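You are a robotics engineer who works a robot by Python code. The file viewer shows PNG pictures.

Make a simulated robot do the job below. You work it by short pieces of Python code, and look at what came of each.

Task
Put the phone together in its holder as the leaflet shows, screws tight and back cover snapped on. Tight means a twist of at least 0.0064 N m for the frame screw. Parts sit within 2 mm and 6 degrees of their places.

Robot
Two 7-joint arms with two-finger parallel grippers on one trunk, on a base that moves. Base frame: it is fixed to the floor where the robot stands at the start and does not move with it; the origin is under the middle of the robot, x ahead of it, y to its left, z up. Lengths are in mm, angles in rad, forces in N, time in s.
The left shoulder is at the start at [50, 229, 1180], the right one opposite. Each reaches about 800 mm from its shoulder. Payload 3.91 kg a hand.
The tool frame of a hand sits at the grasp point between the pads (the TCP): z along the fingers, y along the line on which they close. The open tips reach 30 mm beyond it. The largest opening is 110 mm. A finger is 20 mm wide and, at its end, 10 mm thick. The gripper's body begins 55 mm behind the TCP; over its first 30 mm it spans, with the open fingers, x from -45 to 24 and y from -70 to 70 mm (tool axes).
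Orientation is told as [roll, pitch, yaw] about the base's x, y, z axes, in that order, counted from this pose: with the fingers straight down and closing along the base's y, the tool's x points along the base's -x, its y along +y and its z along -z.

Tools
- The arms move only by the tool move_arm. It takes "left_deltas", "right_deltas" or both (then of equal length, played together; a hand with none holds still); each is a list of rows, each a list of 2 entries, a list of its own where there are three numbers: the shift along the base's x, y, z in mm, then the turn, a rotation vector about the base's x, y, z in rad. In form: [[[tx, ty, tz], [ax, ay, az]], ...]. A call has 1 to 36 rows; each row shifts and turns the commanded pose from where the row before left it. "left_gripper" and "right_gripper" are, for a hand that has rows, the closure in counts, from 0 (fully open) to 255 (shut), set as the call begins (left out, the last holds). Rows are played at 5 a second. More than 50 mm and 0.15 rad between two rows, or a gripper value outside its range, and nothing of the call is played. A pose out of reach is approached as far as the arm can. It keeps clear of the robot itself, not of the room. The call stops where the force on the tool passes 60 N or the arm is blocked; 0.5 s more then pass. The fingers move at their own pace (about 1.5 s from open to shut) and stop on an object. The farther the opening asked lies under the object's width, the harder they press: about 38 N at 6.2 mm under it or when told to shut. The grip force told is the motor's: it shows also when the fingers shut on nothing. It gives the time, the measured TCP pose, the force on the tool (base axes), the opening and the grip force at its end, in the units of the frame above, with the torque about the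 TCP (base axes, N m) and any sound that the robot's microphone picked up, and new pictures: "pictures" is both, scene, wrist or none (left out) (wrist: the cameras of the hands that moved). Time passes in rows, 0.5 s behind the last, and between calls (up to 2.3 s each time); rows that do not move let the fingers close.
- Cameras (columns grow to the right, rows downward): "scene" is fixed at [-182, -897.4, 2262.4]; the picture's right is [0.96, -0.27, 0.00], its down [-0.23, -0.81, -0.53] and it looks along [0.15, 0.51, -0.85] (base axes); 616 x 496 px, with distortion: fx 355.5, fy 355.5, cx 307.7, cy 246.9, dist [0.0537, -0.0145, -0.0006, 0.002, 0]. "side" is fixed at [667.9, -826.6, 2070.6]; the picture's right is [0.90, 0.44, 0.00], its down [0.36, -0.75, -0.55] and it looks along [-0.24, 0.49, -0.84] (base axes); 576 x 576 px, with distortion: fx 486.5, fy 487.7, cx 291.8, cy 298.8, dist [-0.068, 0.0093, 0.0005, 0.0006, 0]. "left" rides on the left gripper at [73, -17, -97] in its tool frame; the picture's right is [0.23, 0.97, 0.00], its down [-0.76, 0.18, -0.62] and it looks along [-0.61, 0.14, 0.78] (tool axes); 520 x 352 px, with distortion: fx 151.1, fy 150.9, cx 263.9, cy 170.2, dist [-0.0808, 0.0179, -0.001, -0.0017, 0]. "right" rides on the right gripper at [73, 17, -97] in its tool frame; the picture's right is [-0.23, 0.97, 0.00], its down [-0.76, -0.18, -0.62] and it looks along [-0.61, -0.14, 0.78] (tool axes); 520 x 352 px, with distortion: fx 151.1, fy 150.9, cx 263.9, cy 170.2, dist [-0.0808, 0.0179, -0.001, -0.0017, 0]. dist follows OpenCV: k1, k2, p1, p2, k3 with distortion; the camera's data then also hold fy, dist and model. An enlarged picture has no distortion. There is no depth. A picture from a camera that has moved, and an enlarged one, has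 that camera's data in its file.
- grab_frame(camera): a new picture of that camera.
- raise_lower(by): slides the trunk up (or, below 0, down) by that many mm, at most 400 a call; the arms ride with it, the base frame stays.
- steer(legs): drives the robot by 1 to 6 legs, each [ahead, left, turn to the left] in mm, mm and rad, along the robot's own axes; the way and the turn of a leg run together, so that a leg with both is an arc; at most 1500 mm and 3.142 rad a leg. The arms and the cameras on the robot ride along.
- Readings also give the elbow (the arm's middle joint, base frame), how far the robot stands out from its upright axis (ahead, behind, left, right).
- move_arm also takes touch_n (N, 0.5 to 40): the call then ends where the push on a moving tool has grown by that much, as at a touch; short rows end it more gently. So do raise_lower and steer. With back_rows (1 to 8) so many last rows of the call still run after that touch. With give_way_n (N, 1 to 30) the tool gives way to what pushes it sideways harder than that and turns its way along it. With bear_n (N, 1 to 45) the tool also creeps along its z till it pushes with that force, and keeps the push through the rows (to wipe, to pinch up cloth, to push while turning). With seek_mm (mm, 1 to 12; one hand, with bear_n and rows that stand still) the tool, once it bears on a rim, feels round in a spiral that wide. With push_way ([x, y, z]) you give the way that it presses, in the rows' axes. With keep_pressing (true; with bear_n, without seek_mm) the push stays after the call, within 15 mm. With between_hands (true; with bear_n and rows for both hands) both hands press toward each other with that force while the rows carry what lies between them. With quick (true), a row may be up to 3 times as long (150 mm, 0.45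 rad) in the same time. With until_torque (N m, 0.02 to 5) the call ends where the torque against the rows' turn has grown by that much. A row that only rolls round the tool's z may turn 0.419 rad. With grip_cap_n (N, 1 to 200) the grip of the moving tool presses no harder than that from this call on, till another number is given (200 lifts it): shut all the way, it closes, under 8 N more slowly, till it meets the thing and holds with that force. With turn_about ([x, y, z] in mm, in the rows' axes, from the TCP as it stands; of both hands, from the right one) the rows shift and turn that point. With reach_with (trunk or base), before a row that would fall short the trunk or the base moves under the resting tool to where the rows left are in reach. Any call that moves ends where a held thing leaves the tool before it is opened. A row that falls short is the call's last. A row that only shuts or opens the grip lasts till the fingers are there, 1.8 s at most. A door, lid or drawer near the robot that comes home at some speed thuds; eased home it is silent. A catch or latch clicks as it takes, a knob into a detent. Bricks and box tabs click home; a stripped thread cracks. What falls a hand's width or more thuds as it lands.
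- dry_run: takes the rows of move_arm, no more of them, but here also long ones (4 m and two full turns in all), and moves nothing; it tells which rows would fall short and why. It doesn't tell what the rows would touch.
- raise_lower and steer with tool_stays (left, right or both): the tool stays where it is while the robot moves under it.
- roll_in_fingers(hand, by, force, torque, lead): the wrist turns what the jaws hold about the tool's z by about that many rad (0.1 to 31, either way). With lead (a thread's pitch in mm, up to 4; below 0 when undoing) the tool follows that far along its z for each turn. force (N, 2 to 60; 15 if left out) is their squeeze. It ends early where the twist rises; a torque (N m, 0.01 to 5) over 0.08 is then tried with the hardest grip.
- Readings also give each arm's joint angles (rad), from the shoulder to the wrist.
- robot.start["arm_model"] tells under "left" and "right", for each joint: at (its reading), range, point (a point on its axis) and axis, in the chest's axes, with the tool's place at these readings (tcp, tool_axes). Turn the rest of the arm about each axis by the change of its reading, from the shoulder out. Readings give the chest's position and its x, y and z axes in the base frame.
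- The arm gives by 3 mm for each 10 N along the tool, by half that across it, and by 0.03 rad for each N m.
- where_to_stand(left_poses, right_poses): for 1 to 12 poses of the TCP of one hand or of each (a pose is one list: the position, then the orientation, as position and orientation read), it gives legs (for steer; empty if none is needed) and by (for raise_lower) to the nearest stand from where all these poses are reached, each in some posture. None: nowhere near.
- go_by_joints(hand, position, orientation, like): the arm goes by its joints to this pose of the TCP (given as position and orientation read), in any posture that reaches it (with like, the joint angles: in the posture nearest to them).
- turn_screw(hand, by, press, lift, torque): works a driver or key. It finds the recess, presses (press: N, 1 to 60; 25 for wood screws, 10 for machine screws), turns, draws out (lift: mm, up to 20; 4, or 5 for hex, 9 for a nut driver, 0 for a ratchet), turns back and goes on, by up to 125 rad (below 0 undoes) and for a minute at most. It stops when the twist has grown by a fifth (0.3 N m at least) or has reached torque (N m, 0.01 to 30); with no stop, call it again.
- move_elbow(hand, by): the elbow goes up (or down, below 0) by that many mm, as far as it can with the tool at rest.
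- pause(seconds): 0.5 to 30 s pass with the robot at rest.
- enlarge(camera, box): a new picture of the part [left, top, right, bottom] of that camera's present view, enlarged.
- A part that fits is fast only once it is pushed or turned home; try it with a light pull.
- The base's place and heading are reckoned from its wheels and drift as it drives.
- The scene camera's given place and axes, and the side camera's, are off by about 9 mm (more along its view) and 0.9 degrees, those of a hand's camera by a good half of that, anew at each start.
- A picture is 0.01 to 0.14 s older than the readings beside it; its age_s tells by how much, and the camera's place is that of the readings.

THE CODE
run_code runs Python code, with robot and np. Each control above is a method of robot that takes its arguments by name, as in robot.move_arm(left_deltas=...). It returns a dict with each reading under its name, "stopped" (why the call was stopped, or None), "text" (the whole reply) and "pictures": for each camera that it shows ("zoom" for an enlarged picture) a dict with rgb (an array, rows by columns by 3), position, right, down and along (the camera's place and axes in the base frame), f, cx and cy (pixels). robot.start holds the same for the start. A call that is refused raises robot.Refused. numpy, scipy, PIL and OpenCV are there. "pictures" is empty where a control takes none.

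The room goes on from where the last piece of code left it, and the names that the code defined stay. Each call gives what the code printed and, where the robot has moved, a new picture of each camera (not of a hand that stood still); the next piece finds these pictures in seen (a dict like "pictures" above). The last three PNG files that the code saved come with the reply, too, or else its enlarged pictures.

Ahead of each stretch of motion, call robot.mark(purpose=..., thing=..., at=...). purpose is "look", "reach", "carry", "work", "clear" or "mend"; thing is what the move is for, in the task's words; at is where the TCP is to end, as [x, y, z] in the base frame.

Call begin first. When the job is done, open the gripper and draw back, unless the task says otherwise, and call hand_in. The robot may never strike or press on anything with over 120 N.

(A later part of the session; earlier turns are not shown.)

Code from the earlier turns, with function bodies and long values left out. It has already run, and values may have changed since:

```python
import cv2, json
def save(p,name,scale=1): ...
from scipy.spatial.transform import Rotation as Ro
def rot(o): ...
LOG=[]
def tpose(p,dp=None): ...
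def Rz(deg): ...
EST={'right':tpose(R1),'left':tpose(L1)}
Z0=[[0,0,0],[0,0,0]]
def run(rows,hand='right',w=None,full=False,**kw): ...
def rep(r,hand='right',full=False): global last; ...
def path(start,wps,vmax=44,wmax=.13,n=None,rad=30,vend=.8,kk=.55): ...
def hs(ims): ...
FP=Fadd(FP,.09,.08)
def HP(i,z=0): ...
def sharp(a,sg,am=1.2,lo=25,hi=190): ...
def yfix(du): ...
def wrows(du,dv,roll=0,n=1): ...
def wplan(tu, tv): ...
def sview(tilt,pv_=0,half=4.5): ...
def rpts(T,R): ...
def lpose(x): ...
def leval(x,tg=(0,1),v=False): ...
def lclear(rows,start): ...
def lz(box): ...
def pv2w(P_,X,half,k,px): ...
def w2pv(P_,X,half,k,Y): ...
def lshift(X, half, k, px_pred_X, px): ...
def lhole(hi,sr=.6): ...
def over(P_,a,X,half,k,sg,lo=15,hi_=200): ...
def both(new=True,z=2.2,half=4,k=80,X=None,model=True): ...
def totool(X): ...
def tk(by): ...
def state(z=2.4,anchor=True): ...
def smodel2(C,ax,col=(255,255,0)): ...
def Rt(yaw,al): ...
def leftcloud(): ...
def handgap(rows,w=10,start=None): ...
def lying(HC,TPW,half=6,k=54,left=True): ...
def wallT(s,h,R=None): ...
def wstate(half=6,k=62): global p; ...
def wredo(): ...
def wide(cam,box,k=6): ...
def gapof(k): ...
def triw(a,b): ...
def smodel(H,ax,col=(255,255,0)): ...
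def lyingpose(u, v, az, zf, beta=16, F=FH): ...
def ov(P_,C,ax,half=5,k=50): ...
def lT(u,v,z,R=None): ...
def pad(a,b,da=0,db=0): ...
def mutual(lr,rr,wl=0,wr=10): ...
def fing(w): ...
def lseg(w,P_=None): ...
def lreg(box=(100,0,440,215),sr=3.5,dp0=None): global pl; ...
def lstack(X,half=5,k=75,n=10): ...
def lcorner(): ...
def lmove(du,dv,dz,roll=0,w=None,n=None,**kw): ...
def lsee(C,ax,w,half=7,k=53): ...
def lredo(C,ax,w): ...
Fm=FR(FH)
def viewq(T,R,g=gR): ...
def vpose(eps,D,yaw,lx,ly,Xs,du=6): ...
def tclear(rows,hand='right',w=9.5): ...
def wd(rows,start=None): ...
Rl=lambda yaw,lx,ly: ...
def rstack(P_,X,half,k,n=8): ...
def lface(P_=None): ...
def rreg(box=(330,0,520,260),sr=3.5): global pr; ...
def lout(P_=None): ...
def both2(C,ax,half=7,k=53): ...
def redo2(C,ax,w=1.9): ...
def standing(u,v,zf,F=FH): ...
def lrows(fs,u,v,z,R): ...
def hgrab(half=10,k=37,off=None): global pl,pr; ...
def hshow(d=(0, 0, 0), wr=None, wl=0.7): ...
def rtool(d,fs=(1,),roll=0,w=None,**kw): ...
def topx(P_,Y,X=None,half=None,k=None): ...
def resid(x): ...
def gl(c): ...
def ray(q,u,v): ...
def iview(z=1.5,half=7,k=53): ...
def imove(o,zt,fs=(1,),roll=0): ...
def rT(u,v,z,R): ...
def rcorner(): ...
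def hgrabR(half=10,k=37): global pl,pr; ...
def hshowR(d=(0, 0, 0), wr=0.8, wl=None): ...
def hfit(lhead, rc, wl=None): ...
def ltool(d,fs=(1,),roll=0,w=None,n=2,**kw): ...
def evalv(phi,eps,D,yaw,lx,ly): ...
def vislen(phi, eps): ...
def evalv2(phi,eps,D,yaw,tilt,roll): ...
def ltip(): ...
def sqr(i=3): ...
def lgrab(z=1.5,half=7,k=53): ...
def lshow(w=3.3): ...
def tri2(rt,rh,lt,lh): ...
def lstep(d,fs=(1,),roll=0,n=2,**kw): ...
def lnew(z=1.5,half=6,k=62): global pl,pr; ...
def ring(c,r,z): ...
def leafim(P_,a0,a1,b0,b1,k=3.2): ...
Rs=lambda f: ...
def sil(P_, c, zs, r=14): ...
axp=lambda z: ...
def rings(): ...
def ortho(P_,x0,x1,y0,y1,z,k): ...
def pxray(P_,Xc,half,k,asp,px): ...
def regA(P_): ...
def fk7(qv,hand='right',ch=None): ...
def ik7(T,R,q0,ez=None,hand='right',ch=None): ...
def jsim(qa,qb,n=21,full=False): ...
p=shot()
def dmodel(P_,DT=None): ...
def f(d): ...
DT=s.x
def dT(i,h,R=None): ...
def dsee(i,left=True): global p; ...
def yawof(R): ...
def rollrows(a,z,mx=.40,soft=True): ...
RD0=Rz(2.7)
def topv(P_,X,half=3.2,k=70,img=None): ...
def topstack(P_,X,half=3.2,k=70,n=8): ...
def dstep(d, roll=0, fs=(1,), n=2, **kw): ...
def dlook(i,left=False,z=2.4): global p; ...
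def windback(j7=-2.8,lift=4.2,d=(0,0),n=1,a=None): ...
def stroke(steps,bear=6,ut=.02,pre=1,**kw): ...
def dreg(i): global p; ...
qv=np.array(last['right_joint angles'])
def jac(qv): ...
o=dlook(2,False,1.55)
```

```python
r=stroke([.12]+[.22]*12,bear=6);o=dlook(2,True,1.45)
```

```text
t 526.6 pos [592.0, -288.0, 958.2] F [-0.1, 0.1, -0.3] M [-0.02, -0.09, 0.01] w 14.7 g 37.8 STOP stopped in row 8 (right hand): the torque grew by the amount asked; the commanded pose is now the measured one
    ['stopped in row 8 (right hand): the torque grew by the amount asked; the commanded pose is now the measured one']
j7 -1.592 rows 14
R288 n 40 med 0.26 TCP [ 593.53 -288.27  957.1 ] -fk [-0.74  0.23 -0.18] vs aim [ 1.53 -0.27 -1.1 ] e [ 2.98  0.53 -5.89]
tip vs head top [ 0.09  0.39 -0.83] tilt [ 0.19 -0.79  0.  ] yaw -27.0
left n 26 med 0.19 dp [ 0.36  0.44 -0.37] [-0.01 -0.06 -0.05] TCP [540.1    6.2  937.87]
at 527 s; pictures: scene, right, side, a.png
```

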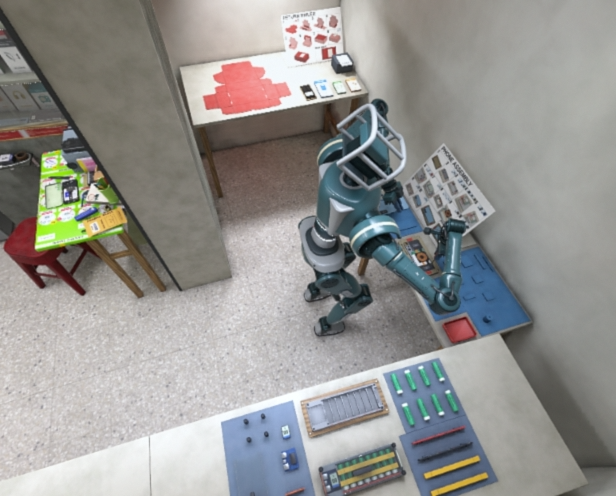

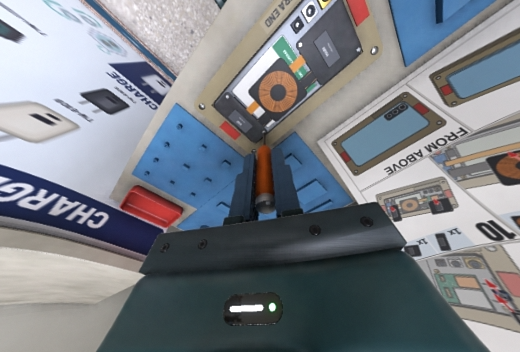

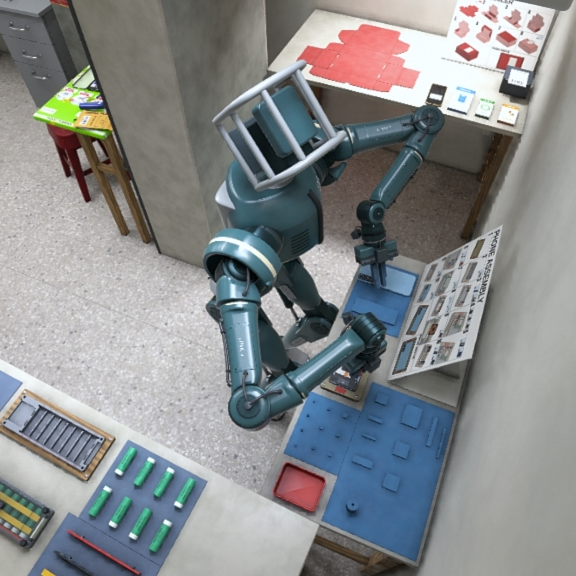

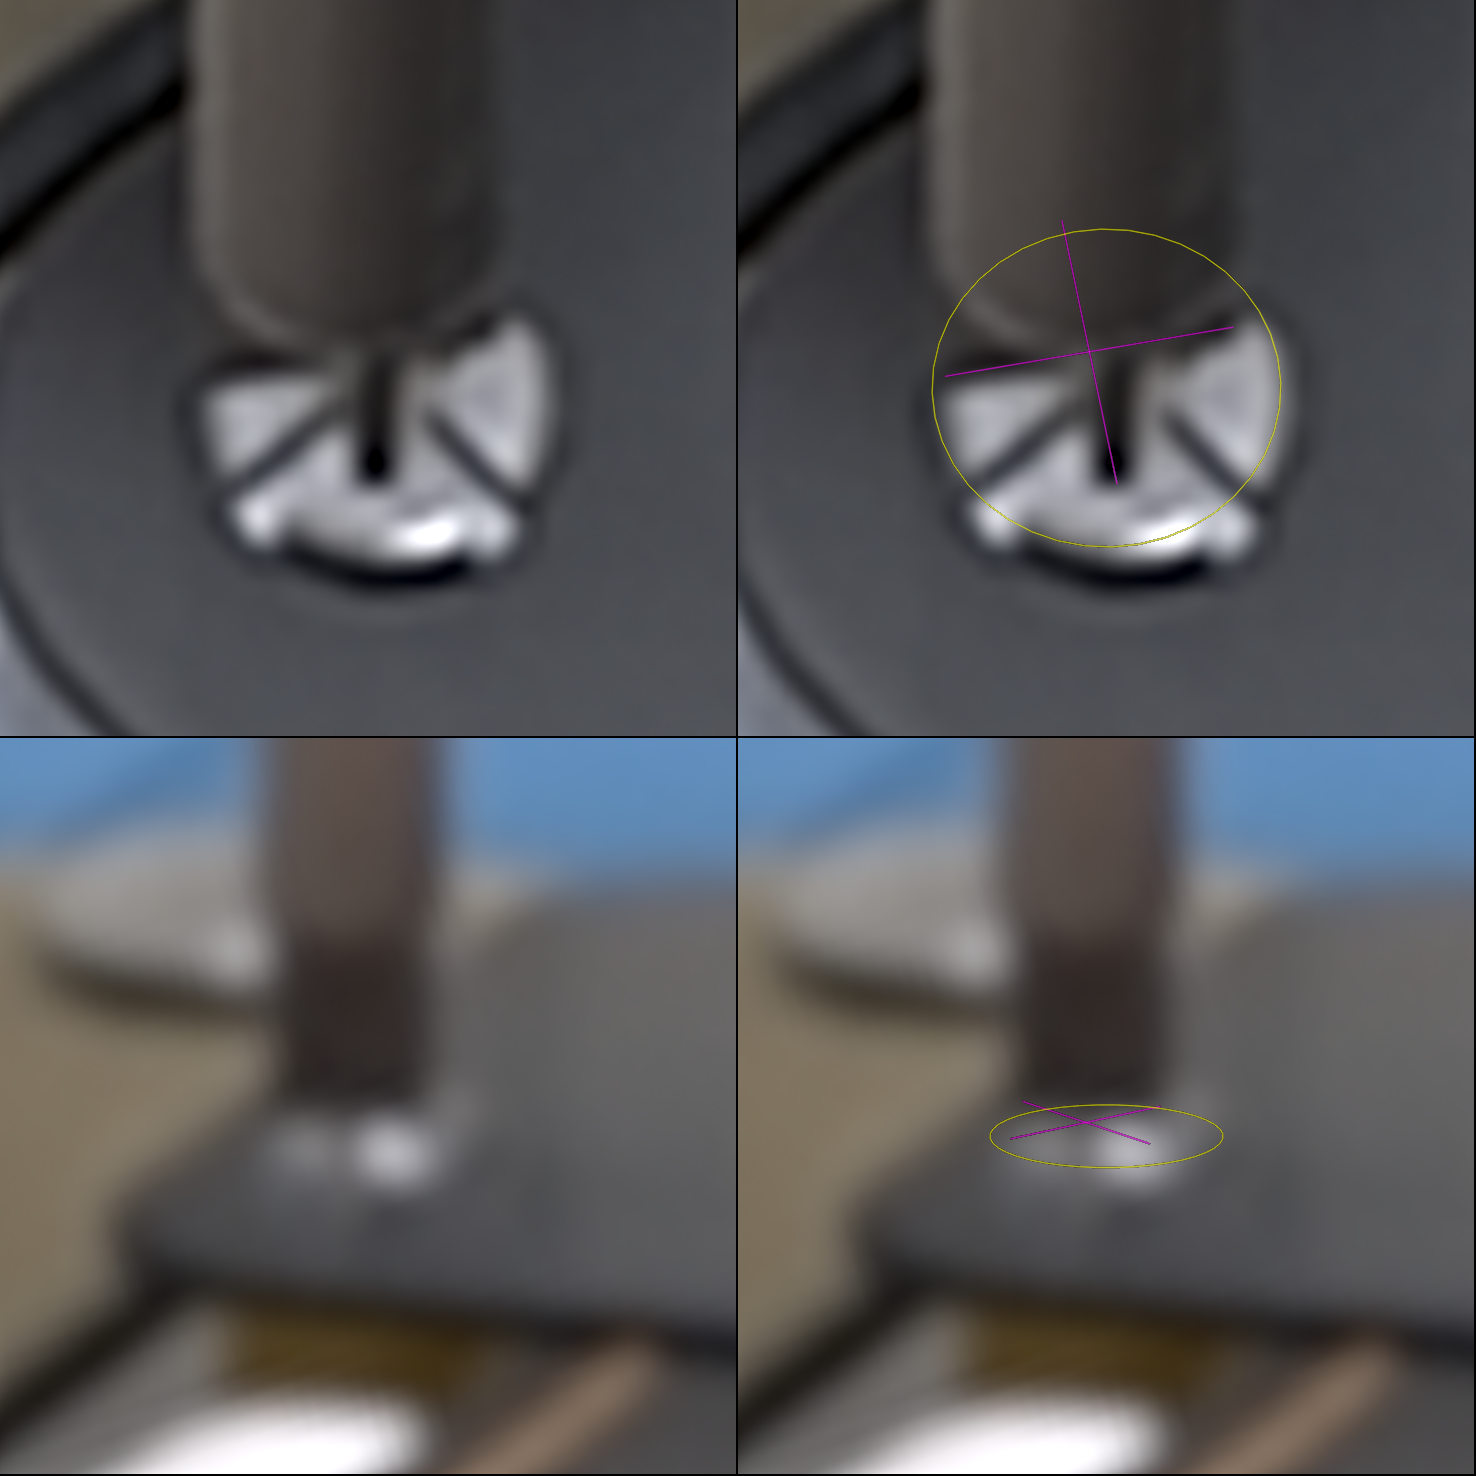

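```python
def slot(i,ang=None,z=1.5,n=12,ret=False):
    X=HP(i,z);im=sharp(topstack(p,X,2.8,100,n),13,.9,8,240).astype(np.uint8);im2=im.copy();c=np.array([280,280.])
    T_,R_=tpose(p);b=yawof(R_)-FP[2];tp=Fm.T@(T_+R_@DT-X);tc=c+100*np.array([tp[0],-tp[1]])
    for k in range(4):
        a=np.radians(b+90*k);cv2.line(im2,tuple(int(x) for x in tc),tuple(int(x) for x in tc+160*np.array([np.cos(a),-np.sin(a)])),(255,0,255),1,cv2.LINE_AA)
        if ang is not None:
            a=np.radians(ang+90*k);e=np.array([np.cos(a),-np.sin(a)]);nn=np.array([e[1],-e[0]])
            for s in(-1,1): cv2.line(im2,tuple(int(x) for x in c+s*26*nn+26*e),tuple(int(x) for x in c+s*26*nn+190*e),(255,255,0),1,cv2.LINE_AA)
    print('blade angle',round(b,1),'mod 90',round((b+45)%90-45,1))
    if ret: return im
    save(hs([im,im2]),'a.png')
slot(2,2)
```

```text
blade angle -29.7 mod 90 -29.7
at 527 s; pictures: a.png
```

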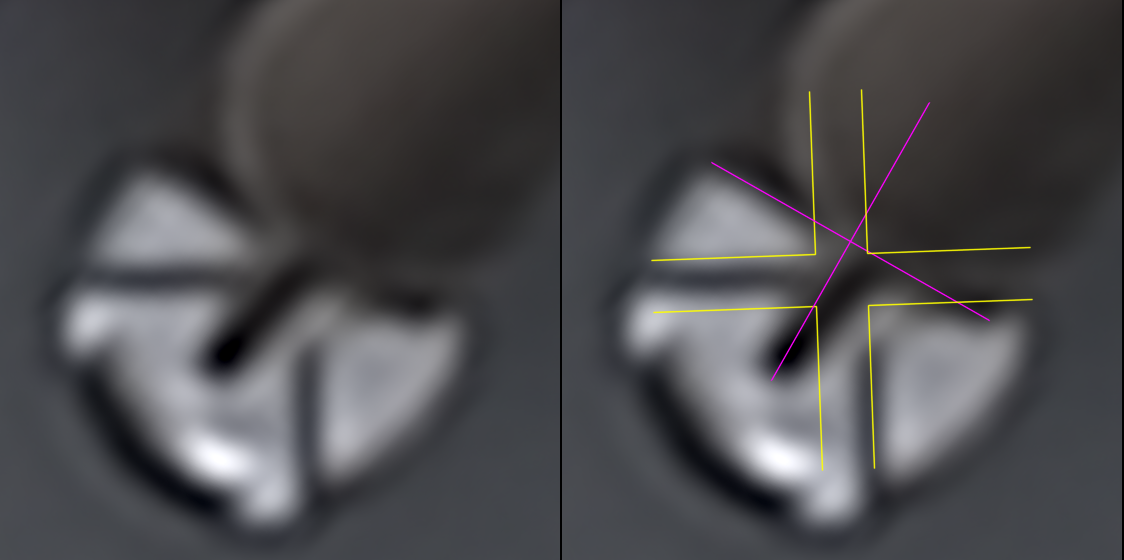

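```python
def stroke(steps,bear=6,ut=.02,pre=1,level=False,d=None,**kw):
    T_,R_=np.array(last['right_position']),rot(last['right_orientation']);EST['right']=(T_,R_);z=R_[:,2];rows=[]
    if level:
        Rm_=tpose(p)[1];lv=Ro.from_matrix(Rz(yawof(Rm_))@Rm_.T).as_rotvec();z=Ro.from_rotvec(lv).as_matrix()@z;rows=[[[0,0,0] if d is None else (Fm@np.array(d,float)).tolist(),lv.tolist()]]
    rows+=[Z0]*pre+[[[0,0,0],(z*a).tolist()] for a in steps]
    kw['turn_about']=(R_@DT).tolist()
    if bear: kw['bear_n']=bear
    if ut: kw['until_torque']=ut
    r=robot.move_arm(right_deltas=rows,**kw);rep(r);EST['right']=(np.array(r['right_position']),rot(r['right_orientation']));print('j7',r['right_joint angles'][6],'rows',len(rows));return r
r=stroke([.052]*5,bear=6,level=True,pre=2);o=dreg(2);slot(2,1)
```

```text
t 528.6 pos [596.1, -287.1, 956.1] F [0.0, -0.3, 6.2] M [-0.06, -0.01, 0.02] w 14.7 g 38.0
j7 -1.34 rows 8
R289 n 35 med 0.35 TCP [ 595.72 -287.74  957.  ] -fk [-0.01 -0.17  0.18] vs aim [-0.38 -0.64  0.9 ] e [ 5.18  1.06 -5.99]
tip vs hole [-0.33  0.87  1.52] yaw -41.9
blade angle -44.6 mod 90 -44.6
at 529 s; pictures: scene, right, side, a.png
```

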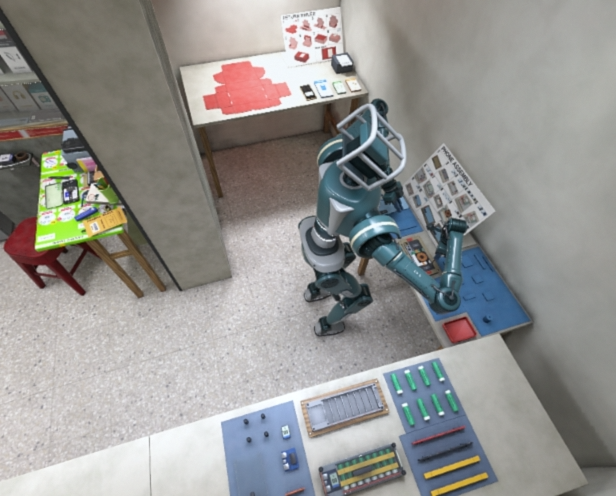

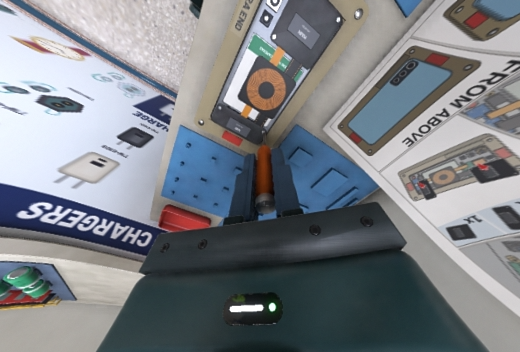

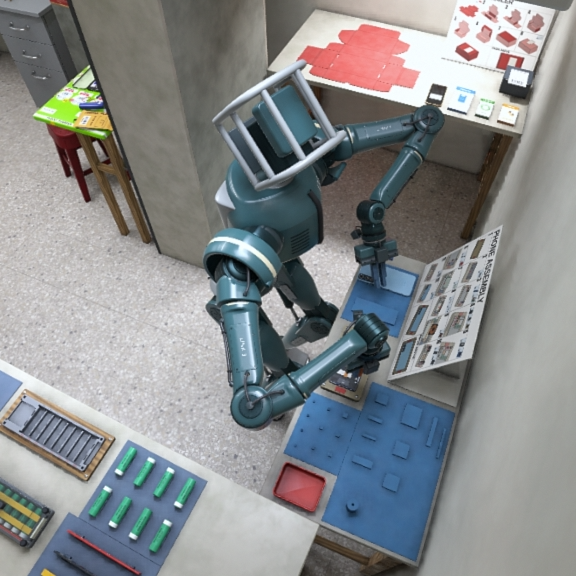

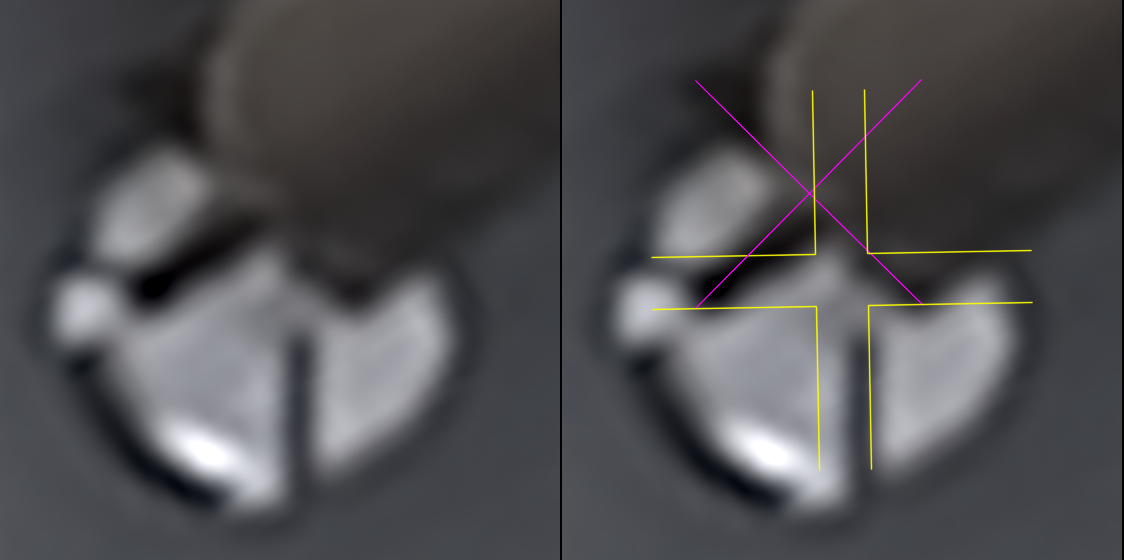

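```python
r=stroke([.052]*5,bear=14,pre=3);o=dreg(2);slot(2,1);T_,R_=tpose(p);print('tilt',np.degrees(Ro.from_matrix(R_@Rz(yawof(R_)).T).as_rotvec()))
```

```text
t 530.1 pos [595.6, -288.2, 957.1] F [1.0, -0.4, 2.6] M [-0.04, -0.05, -0.01] w 14.7 g 38.0 STOP stopped in row 5 (right hand): the torque grew by the amount asked; the commanded pose is now the measured one
    ['stopped in row 5 (right hand): the torque grew by the amount asked; the commanded pose is now the measured one']
j7 -1.323 rows 8
R290 n 32 med 0.33 TCP [ 596.53 -287.77  957.07] -fk [ 0.03  0.23 -0.07] vs aim [ 0.93  0.43 -0.03] e [ 5.99  1.03 -5.93]
tip vs hole [-0.04  2.04  1.58] yaw -42.8
blade angle -45.5 mod 90 44.5
tilt [-0.1   0.15  0.  ]
at 530 s; pictures: scene, side, a.png
```

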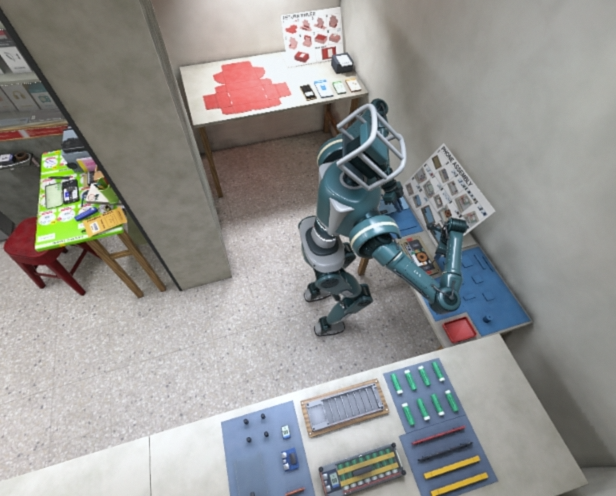

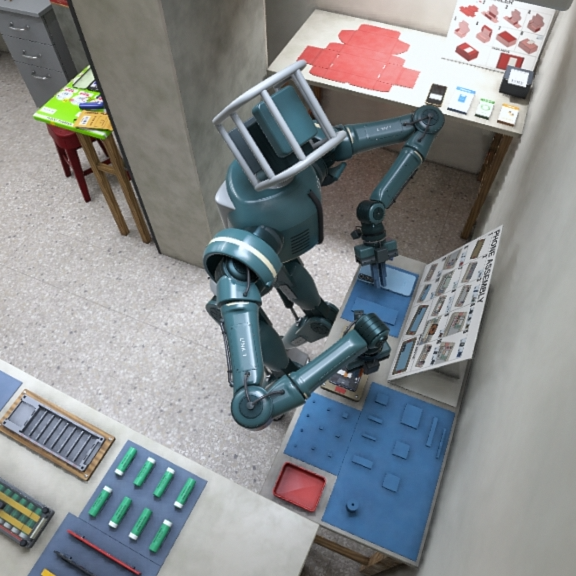

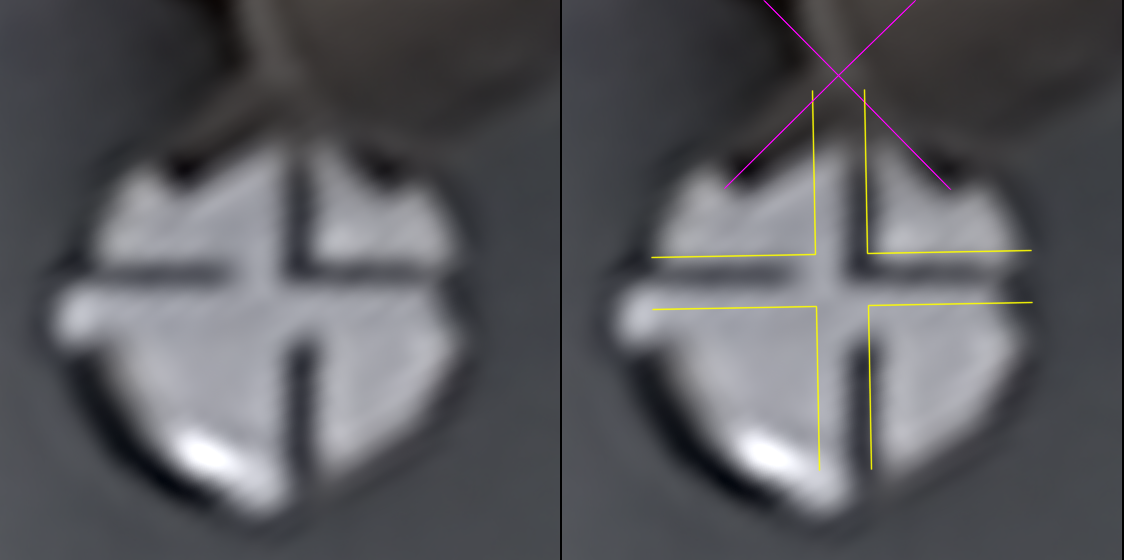

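```python
def tonext(i,yaw,h=1.6,ztop=2.45,up=14):
    T_,R_=tpose(p);EST['right']=(T_,R_);Rn=Rz(yaw);Te=HP(i,ztop+h)-Rn@DT
    y0=yawof(R_);dy=(yaw-y0)%360;Rm=lambda f:Rz(y0+dy*f);pre=np.array([0,0,max(0,last['right_force'][2])*.3])
    wps=[(T_+[0,0,6],None)]+[(T_+(Te-T_)*f+[0,0,up*np.sin(np.pi*f)**.5],Rm(f)) for f in(.25,.5,.75)]+[(Te+[0,0,5],Rn),(Te,Rn)]
    rows=path(EST['right'],wps,vmax=26,wmax=.145,rad=20,n=1);rows[0][0]=(np.array(rows[0][0])+pre).tolist();return rows,Te
rows,Te=tonext(0,58);print(len(rows));mutual([Z0]*len(rows),rows,9,15)
t=robot.dry_run(right_deltas=rows)['text'];print(t)
if 'every row is in reach' in t:
    robot.mark(purpose='carry',thing='screwdriver',at=Te.tolist());r=run(rows);print(last['right_joint angles']);o=dlook(0,True)
```

```text
18
hands / left-table / left-holder
[[ 99.  99.  99.  99.  99.  99.  99.  99.  99.  99.  99.  99.  99.  97.  97.  97.  97.  97.]
 [ 67.  67.  67.  67.  67.  67.  67.  67.  67.  67.  67.  67.  67.  67.  67.  67.  67.  67.]
 [122. 122. 122. 122. 122. 122. 122. 122. 122. 122. 122. 122. 122. 122. 122. 122. 122. 122.]]
every row is in reach
t 533.7 pos [586.7, -152.6, 959.0] F [0.3, 0.5, -0.1] M [0.0, 0.03, -0.02] w 14.7 g 37.8
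[1.339, 0.607, -1.382, 2.073, -1.714, 1.71, -2.705]
R291 n 47 med 0.15 TCP [ 586.92 -151.98  959.65] -fk [-0.1  -0.46  1.42] vs aim [-0.48 -0.19 -0.66] e [ 5.51  0.84 -6.59]
tip vs head top [ 0.2  -0.35  1.72] tilt [-0.02 -0.08 -0.  ] yaw 57.9
left n 26 med 0.17 dp [ 0.29  0.39 -0.33] [-0.02 -0.07 -0.04] TCP [540.12   6.26 937.81]
at 534 s; pictures: scene, right, side, a.png
```

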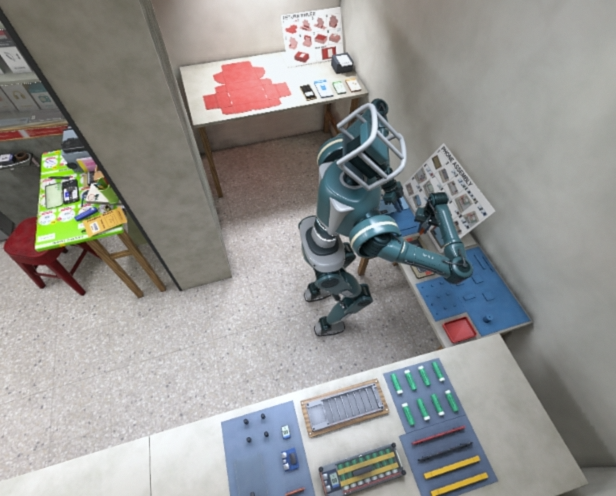

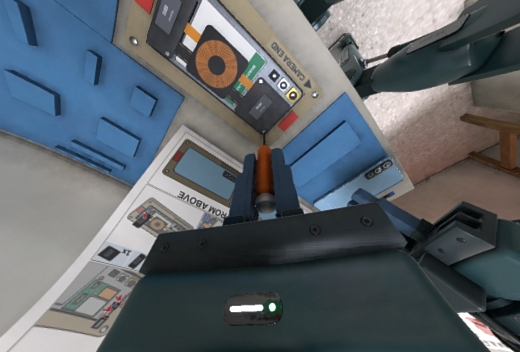

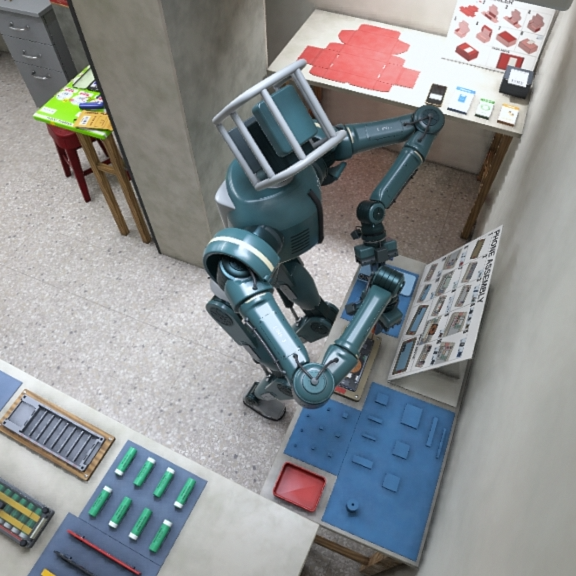

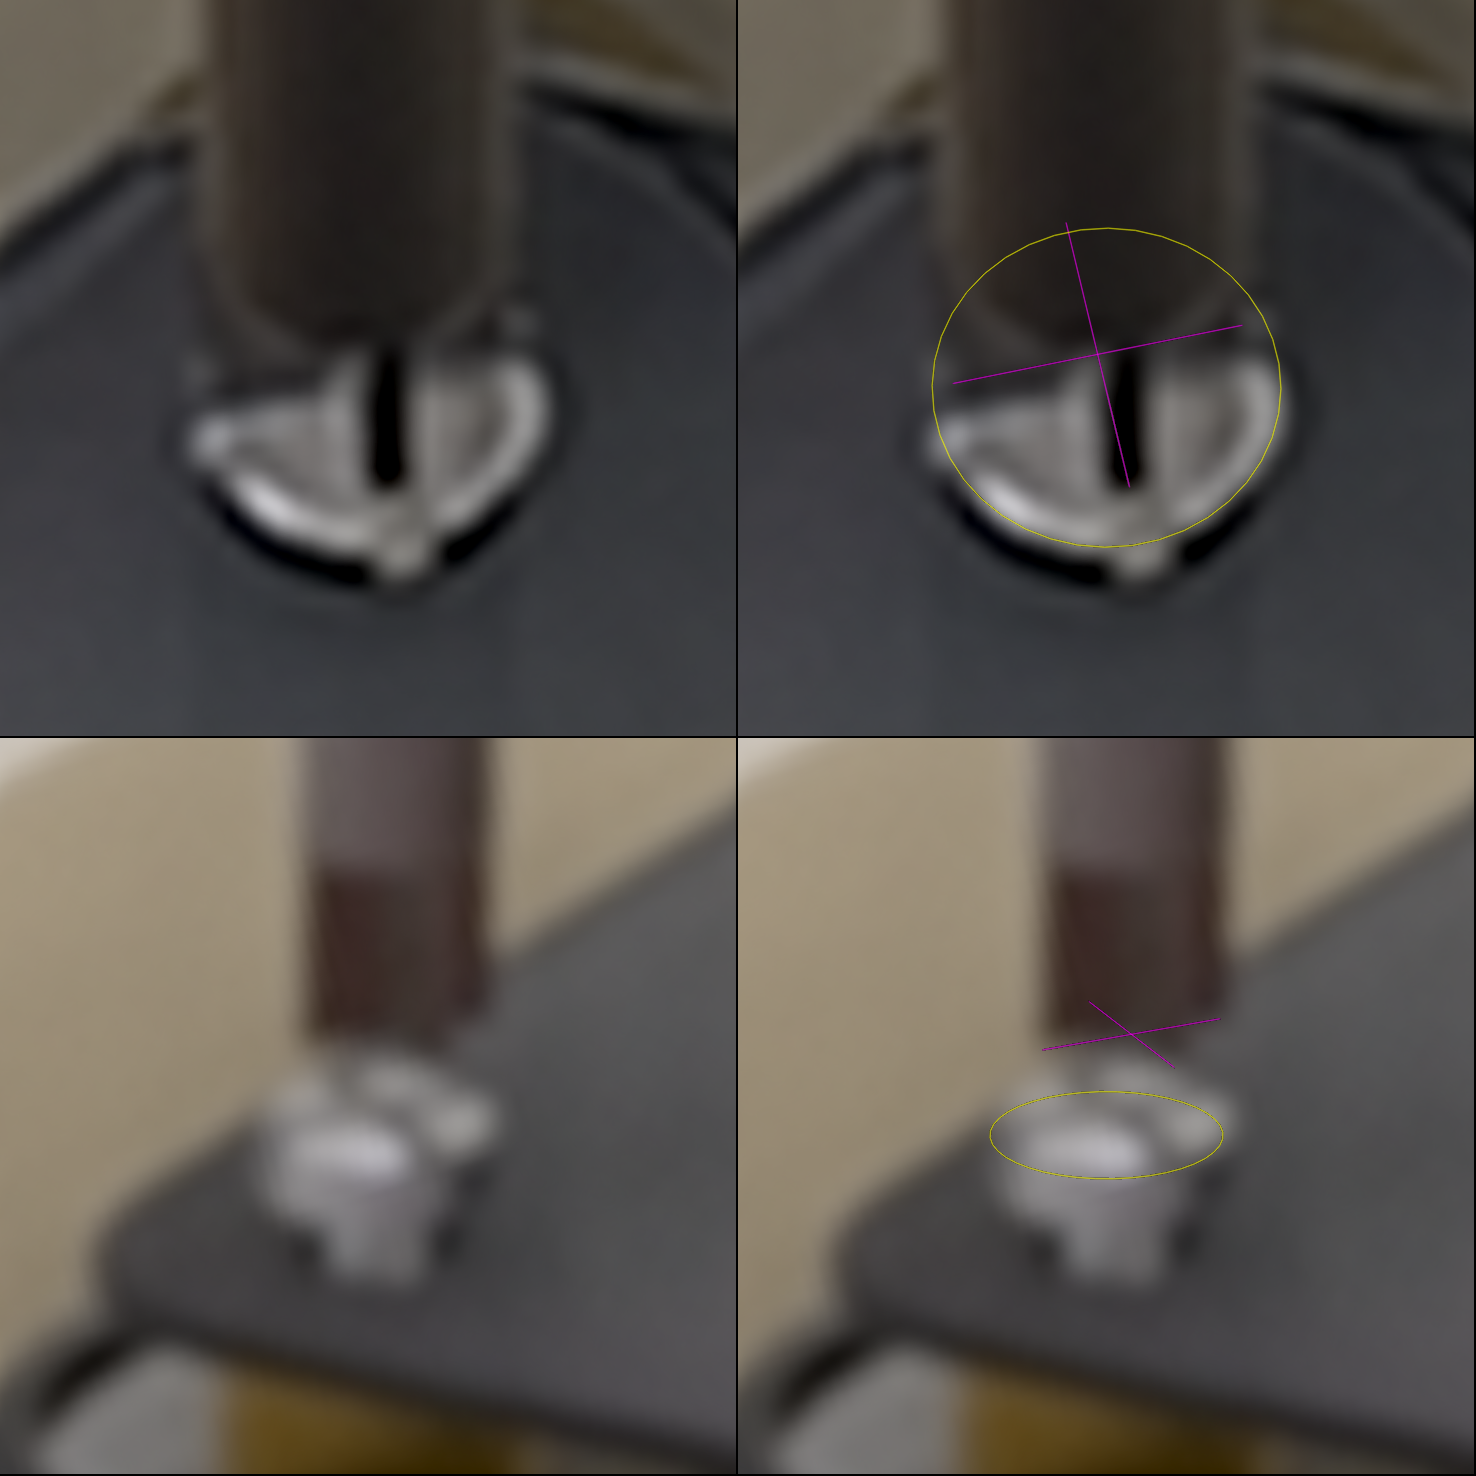

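```python
robot.mark(purpose='work',thing='frame screw',at=dT(0,-1,RD0).tolist())
slot(0,None,2.5,6)
r=stroke([.17]+[.35]*15+[.13],bear=10,pre=2);o=dlook(0,True,2.2)
```

```text
blade angle 55.2 mod 90 -34.8
t 538.0 pos [585.8, -151.4, 956.2] F [-1.4, 0.4, 9.2] M [-0.06, 0.03, 0.01] w 14.7 g 37.9
j7 2.756 rows 19
R292 n 62 med 0.20 TCP [ 586.31 -151.24  956.66] -fk [-0.25  0.59  1.27] vs aim [0.51 0.16 0.46] e [ 4.9   1.58 -9.59]
tip vs head top [ 0.17 -0.11 -1.27] tilt [-0.3  -0.23  0.  ] yaw 100.2
left n 26 med 0.17 dp [ 0.3   0.46 -0.41] [-0.03 -0.08 -0.04] TCP [539.8    6.33 938.  ]
at 538 s; pictures: scene, right, side, a.png
```

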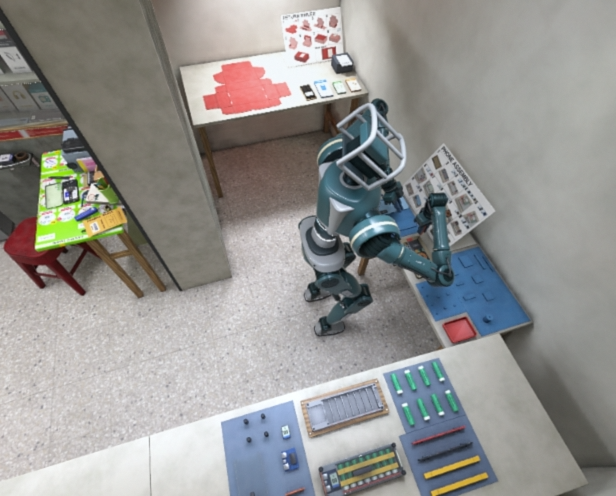

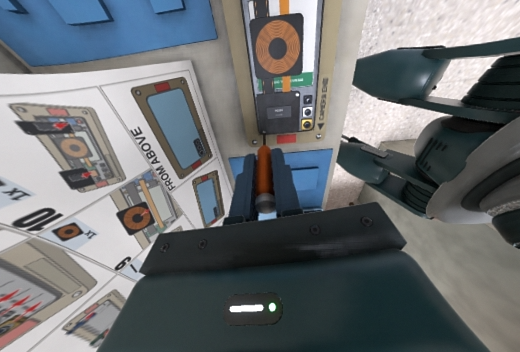

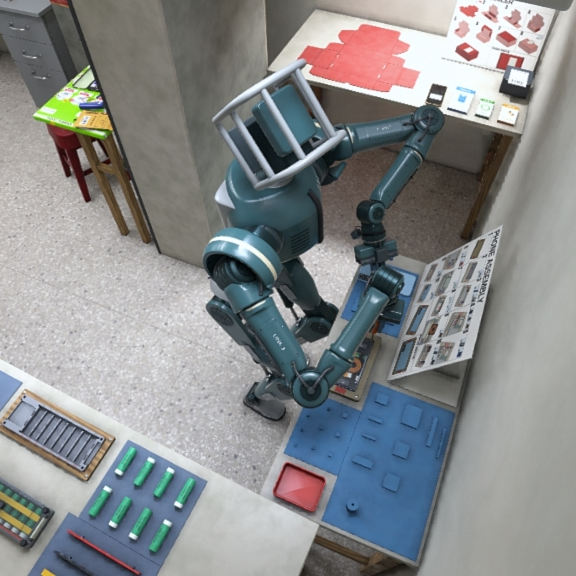

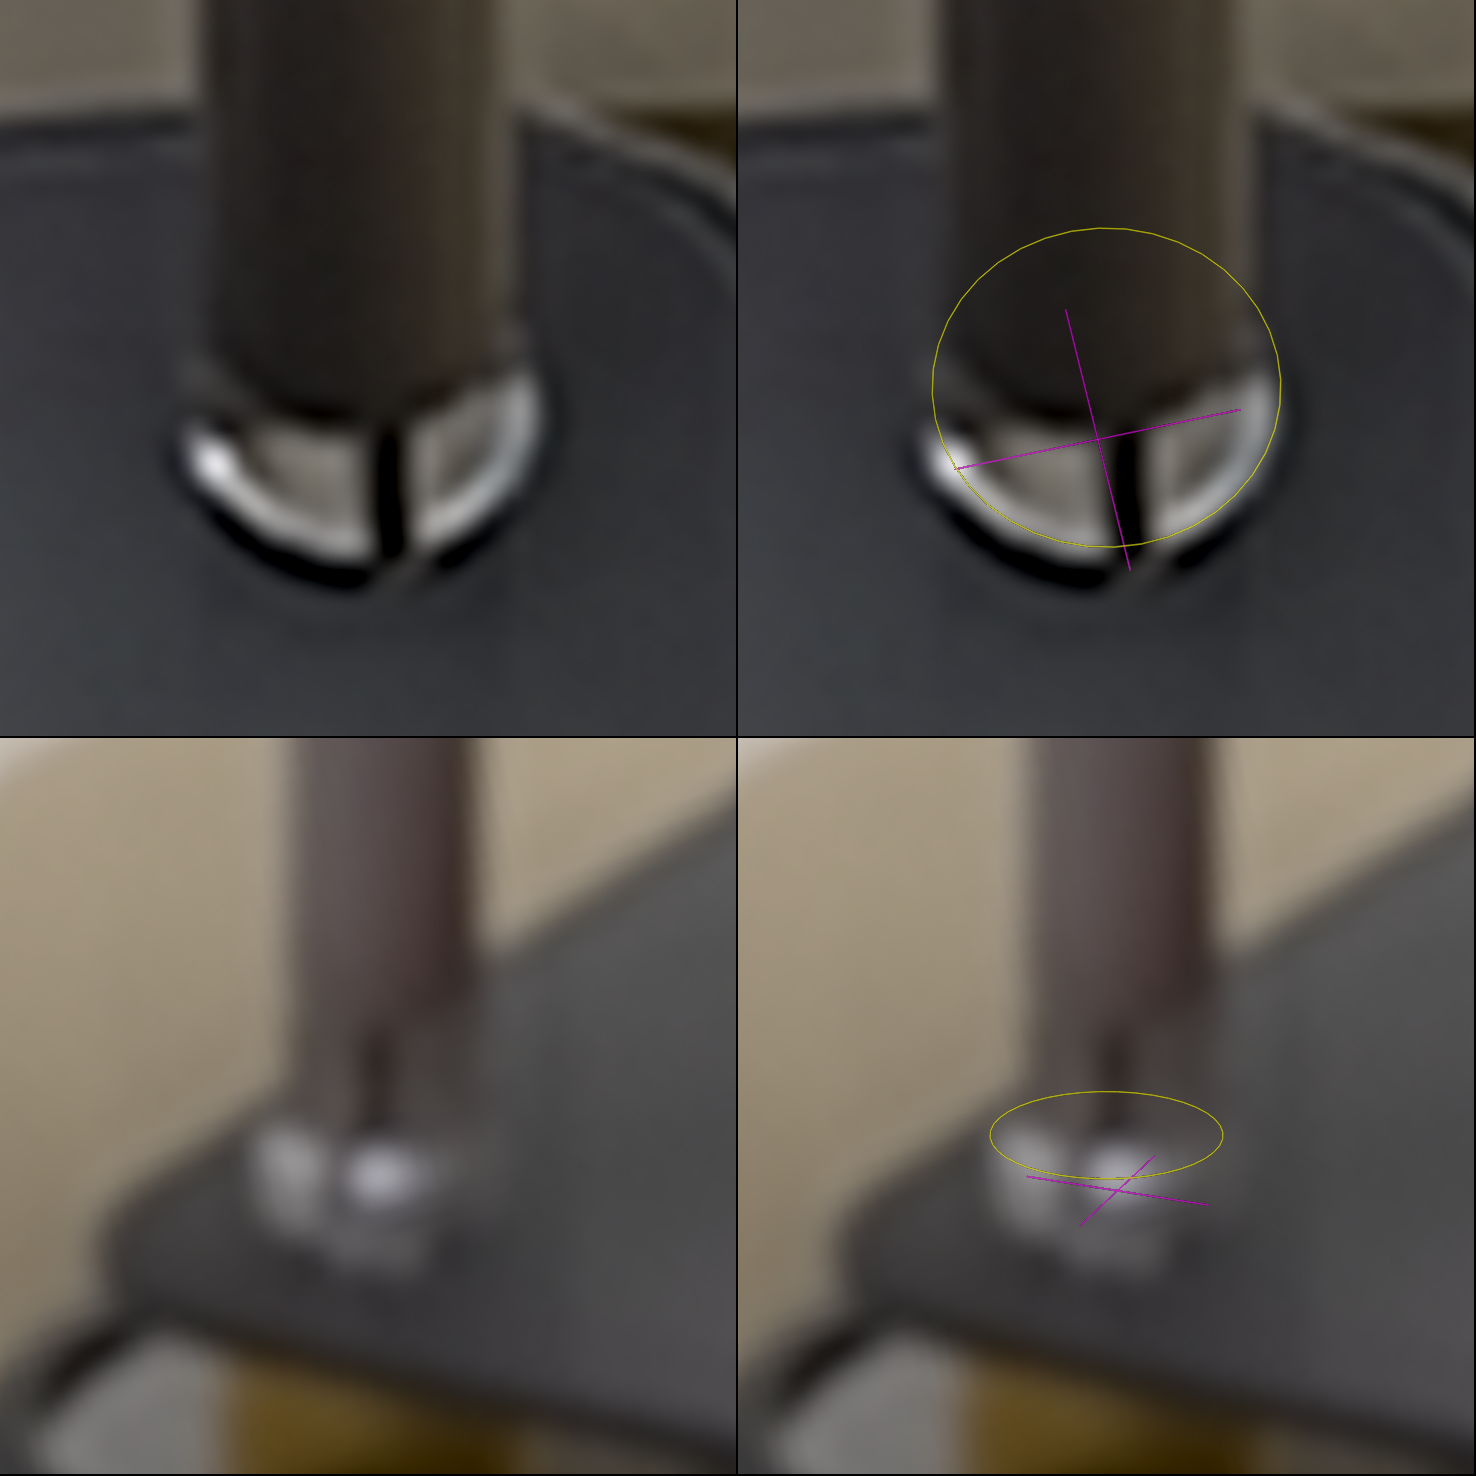

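```python
def windback(j7=-2.75,up=2.4,d=(0,0),n=1,a=None):
    T_,R_=np.array(last['right_position']),rot(last['right_orientation']);Rm_=tpose(p)[1]
    lv=Ro.from_matrix(Rz(yawof(Rm_))@Rm_.T).as_rotvec();z=Ro.from_rotvec(lv).as_matrix()@R_[:,2]
    a=last['right_joint angles'][6]-j7 if a is None else a;lift=up+.33*max(0,last['right_force'][2])
    rows=[[[0,0,lift*.8],[0,0,0]],[(Fm@[d[0],d[1],lift*.2]).tolist(),(lv*.5).tolist()],[[0,0,0],(lv*.5).tolist()]]+rollrows(-a,z,.41)
    r=robot.move_arm(right_deltas=rows+[Z0]*n,turn_about=(R_@DT).tolist());rep(r);EST['right']=(np.array(r['right_position']),rot(r['right_orientation']));print('j7',r['right_joint angles'][6]);return r
r=windback(up=2.4);o=dreg(0);a=slot(0,None,2.2,6,True)
if np.hypot(o[0],o[1])<.95 and o[2]>2.4:
    r=stroke([.17]+[.35]*15+[.1],bear=10,pre=2);o=dreg(0)
save(hs([a,slot(0,None,1.9,6,True)]),'a.png')
```

```text
t 541.9 pos [587.8, -154.1, 958.6] F [-0.6, -0.1, 0.6] M [0.03, 0.15, -0.03] w 14.7 g 37.7
j7 -2.66
R293 n 42 med 0.18 TCP [ 588.21 -152.42  957.37] -fk [ 1.05  0.16 -2.2 ] vs aim [ 0.41  1.68 -1.23] e [ 6.79  0.4  -8.88]
tip vs hole [0.22 0.1  1.89] yaw 55.4
blade angle 52.7 mod 90 -37.3
blade angle 52.7 mod 90 -37.3
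at 542 s; pictures: scene, right, side, a.png
```

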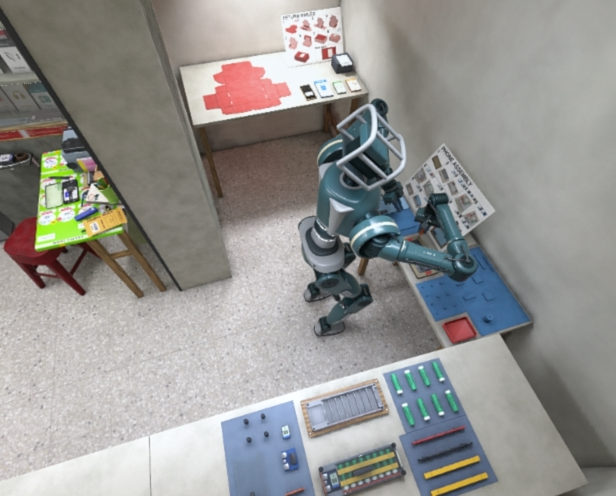

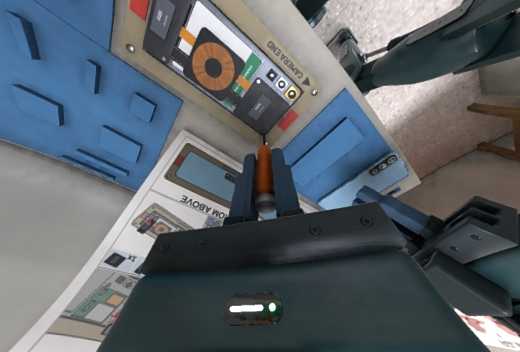

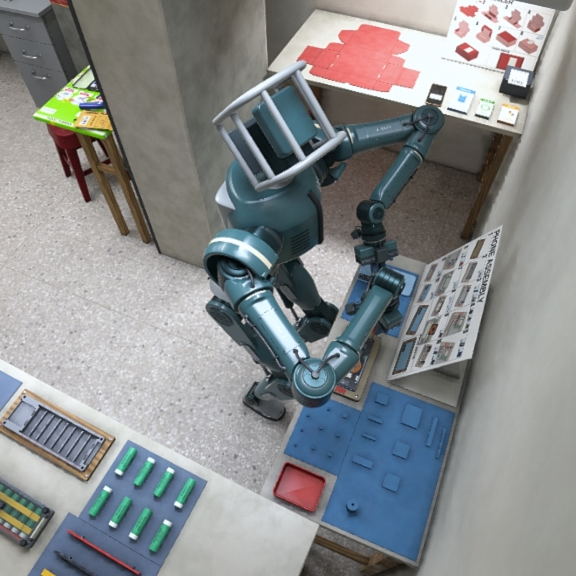

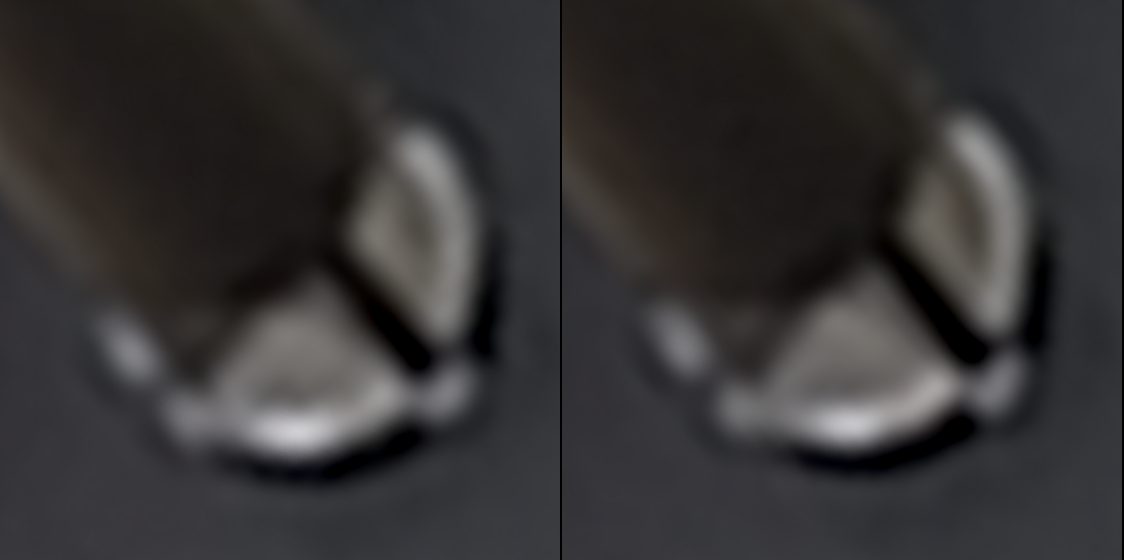

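```python
robot.mark(purpose='mend',thing='frame screw',at=dT(0,-1,RD0).tolist())
r=stroke([.17]+[.35]*15+[.1],bear=5,pre=0);o=dreg(0);z0=o[2];F0=last['right_force'][2]
def dlift(h):
    EST['right']=(np.array(last['right_position']),rot(last['right_orientation']));return run([[[0,0,h*.7],[0,0,0]],[[0,0,h*.3],[0,0,0]]])
r=dlift(5.2);o=dreg(0);print('rose',o[2]-z0,'F was',F0);slot(0,None,2.2,6)
```

```text
t 545.8 pos [586.2, -152.7, 957.4] F [-2.2, 0.4, 4.4] M [-0.05, 0.09, 0.01] w 14.7 g 38.0
j7 2.845 rows 17
R294 n 63 med 0.19 TCP [ 586.58 -151.56  956.78] -fk [-0.25 -0.14 -1.21] vs aim [ 0.38  1.14 -0.62] e [ 5.17  1.26 -9.47]
tip vs hole [0.13 0.07 1.29] yaw 99.1
t 546.6 pos [586.0, -152.1, 960.7] F [-0.1, -0.5, -0.5] M [0.01, 0.02, -0.02] w 14.7 g 37.5
R295 n 65 med 0.20 TCP [ 586.27 -150.9   960.08] -fk [ 0.31  0.48 -0.57] vs aim [ 0.07  1.8  -2.52] e [  4.85   1.92 -11.37]
tip vs hole [-0.71 -0.12  4.59] yaw 99.0
rose 3.298341385245976 F was 4.4
blade angle 96.3 mod 90 6.3
at 547 s; pictures: scene, right, side, a.png
```

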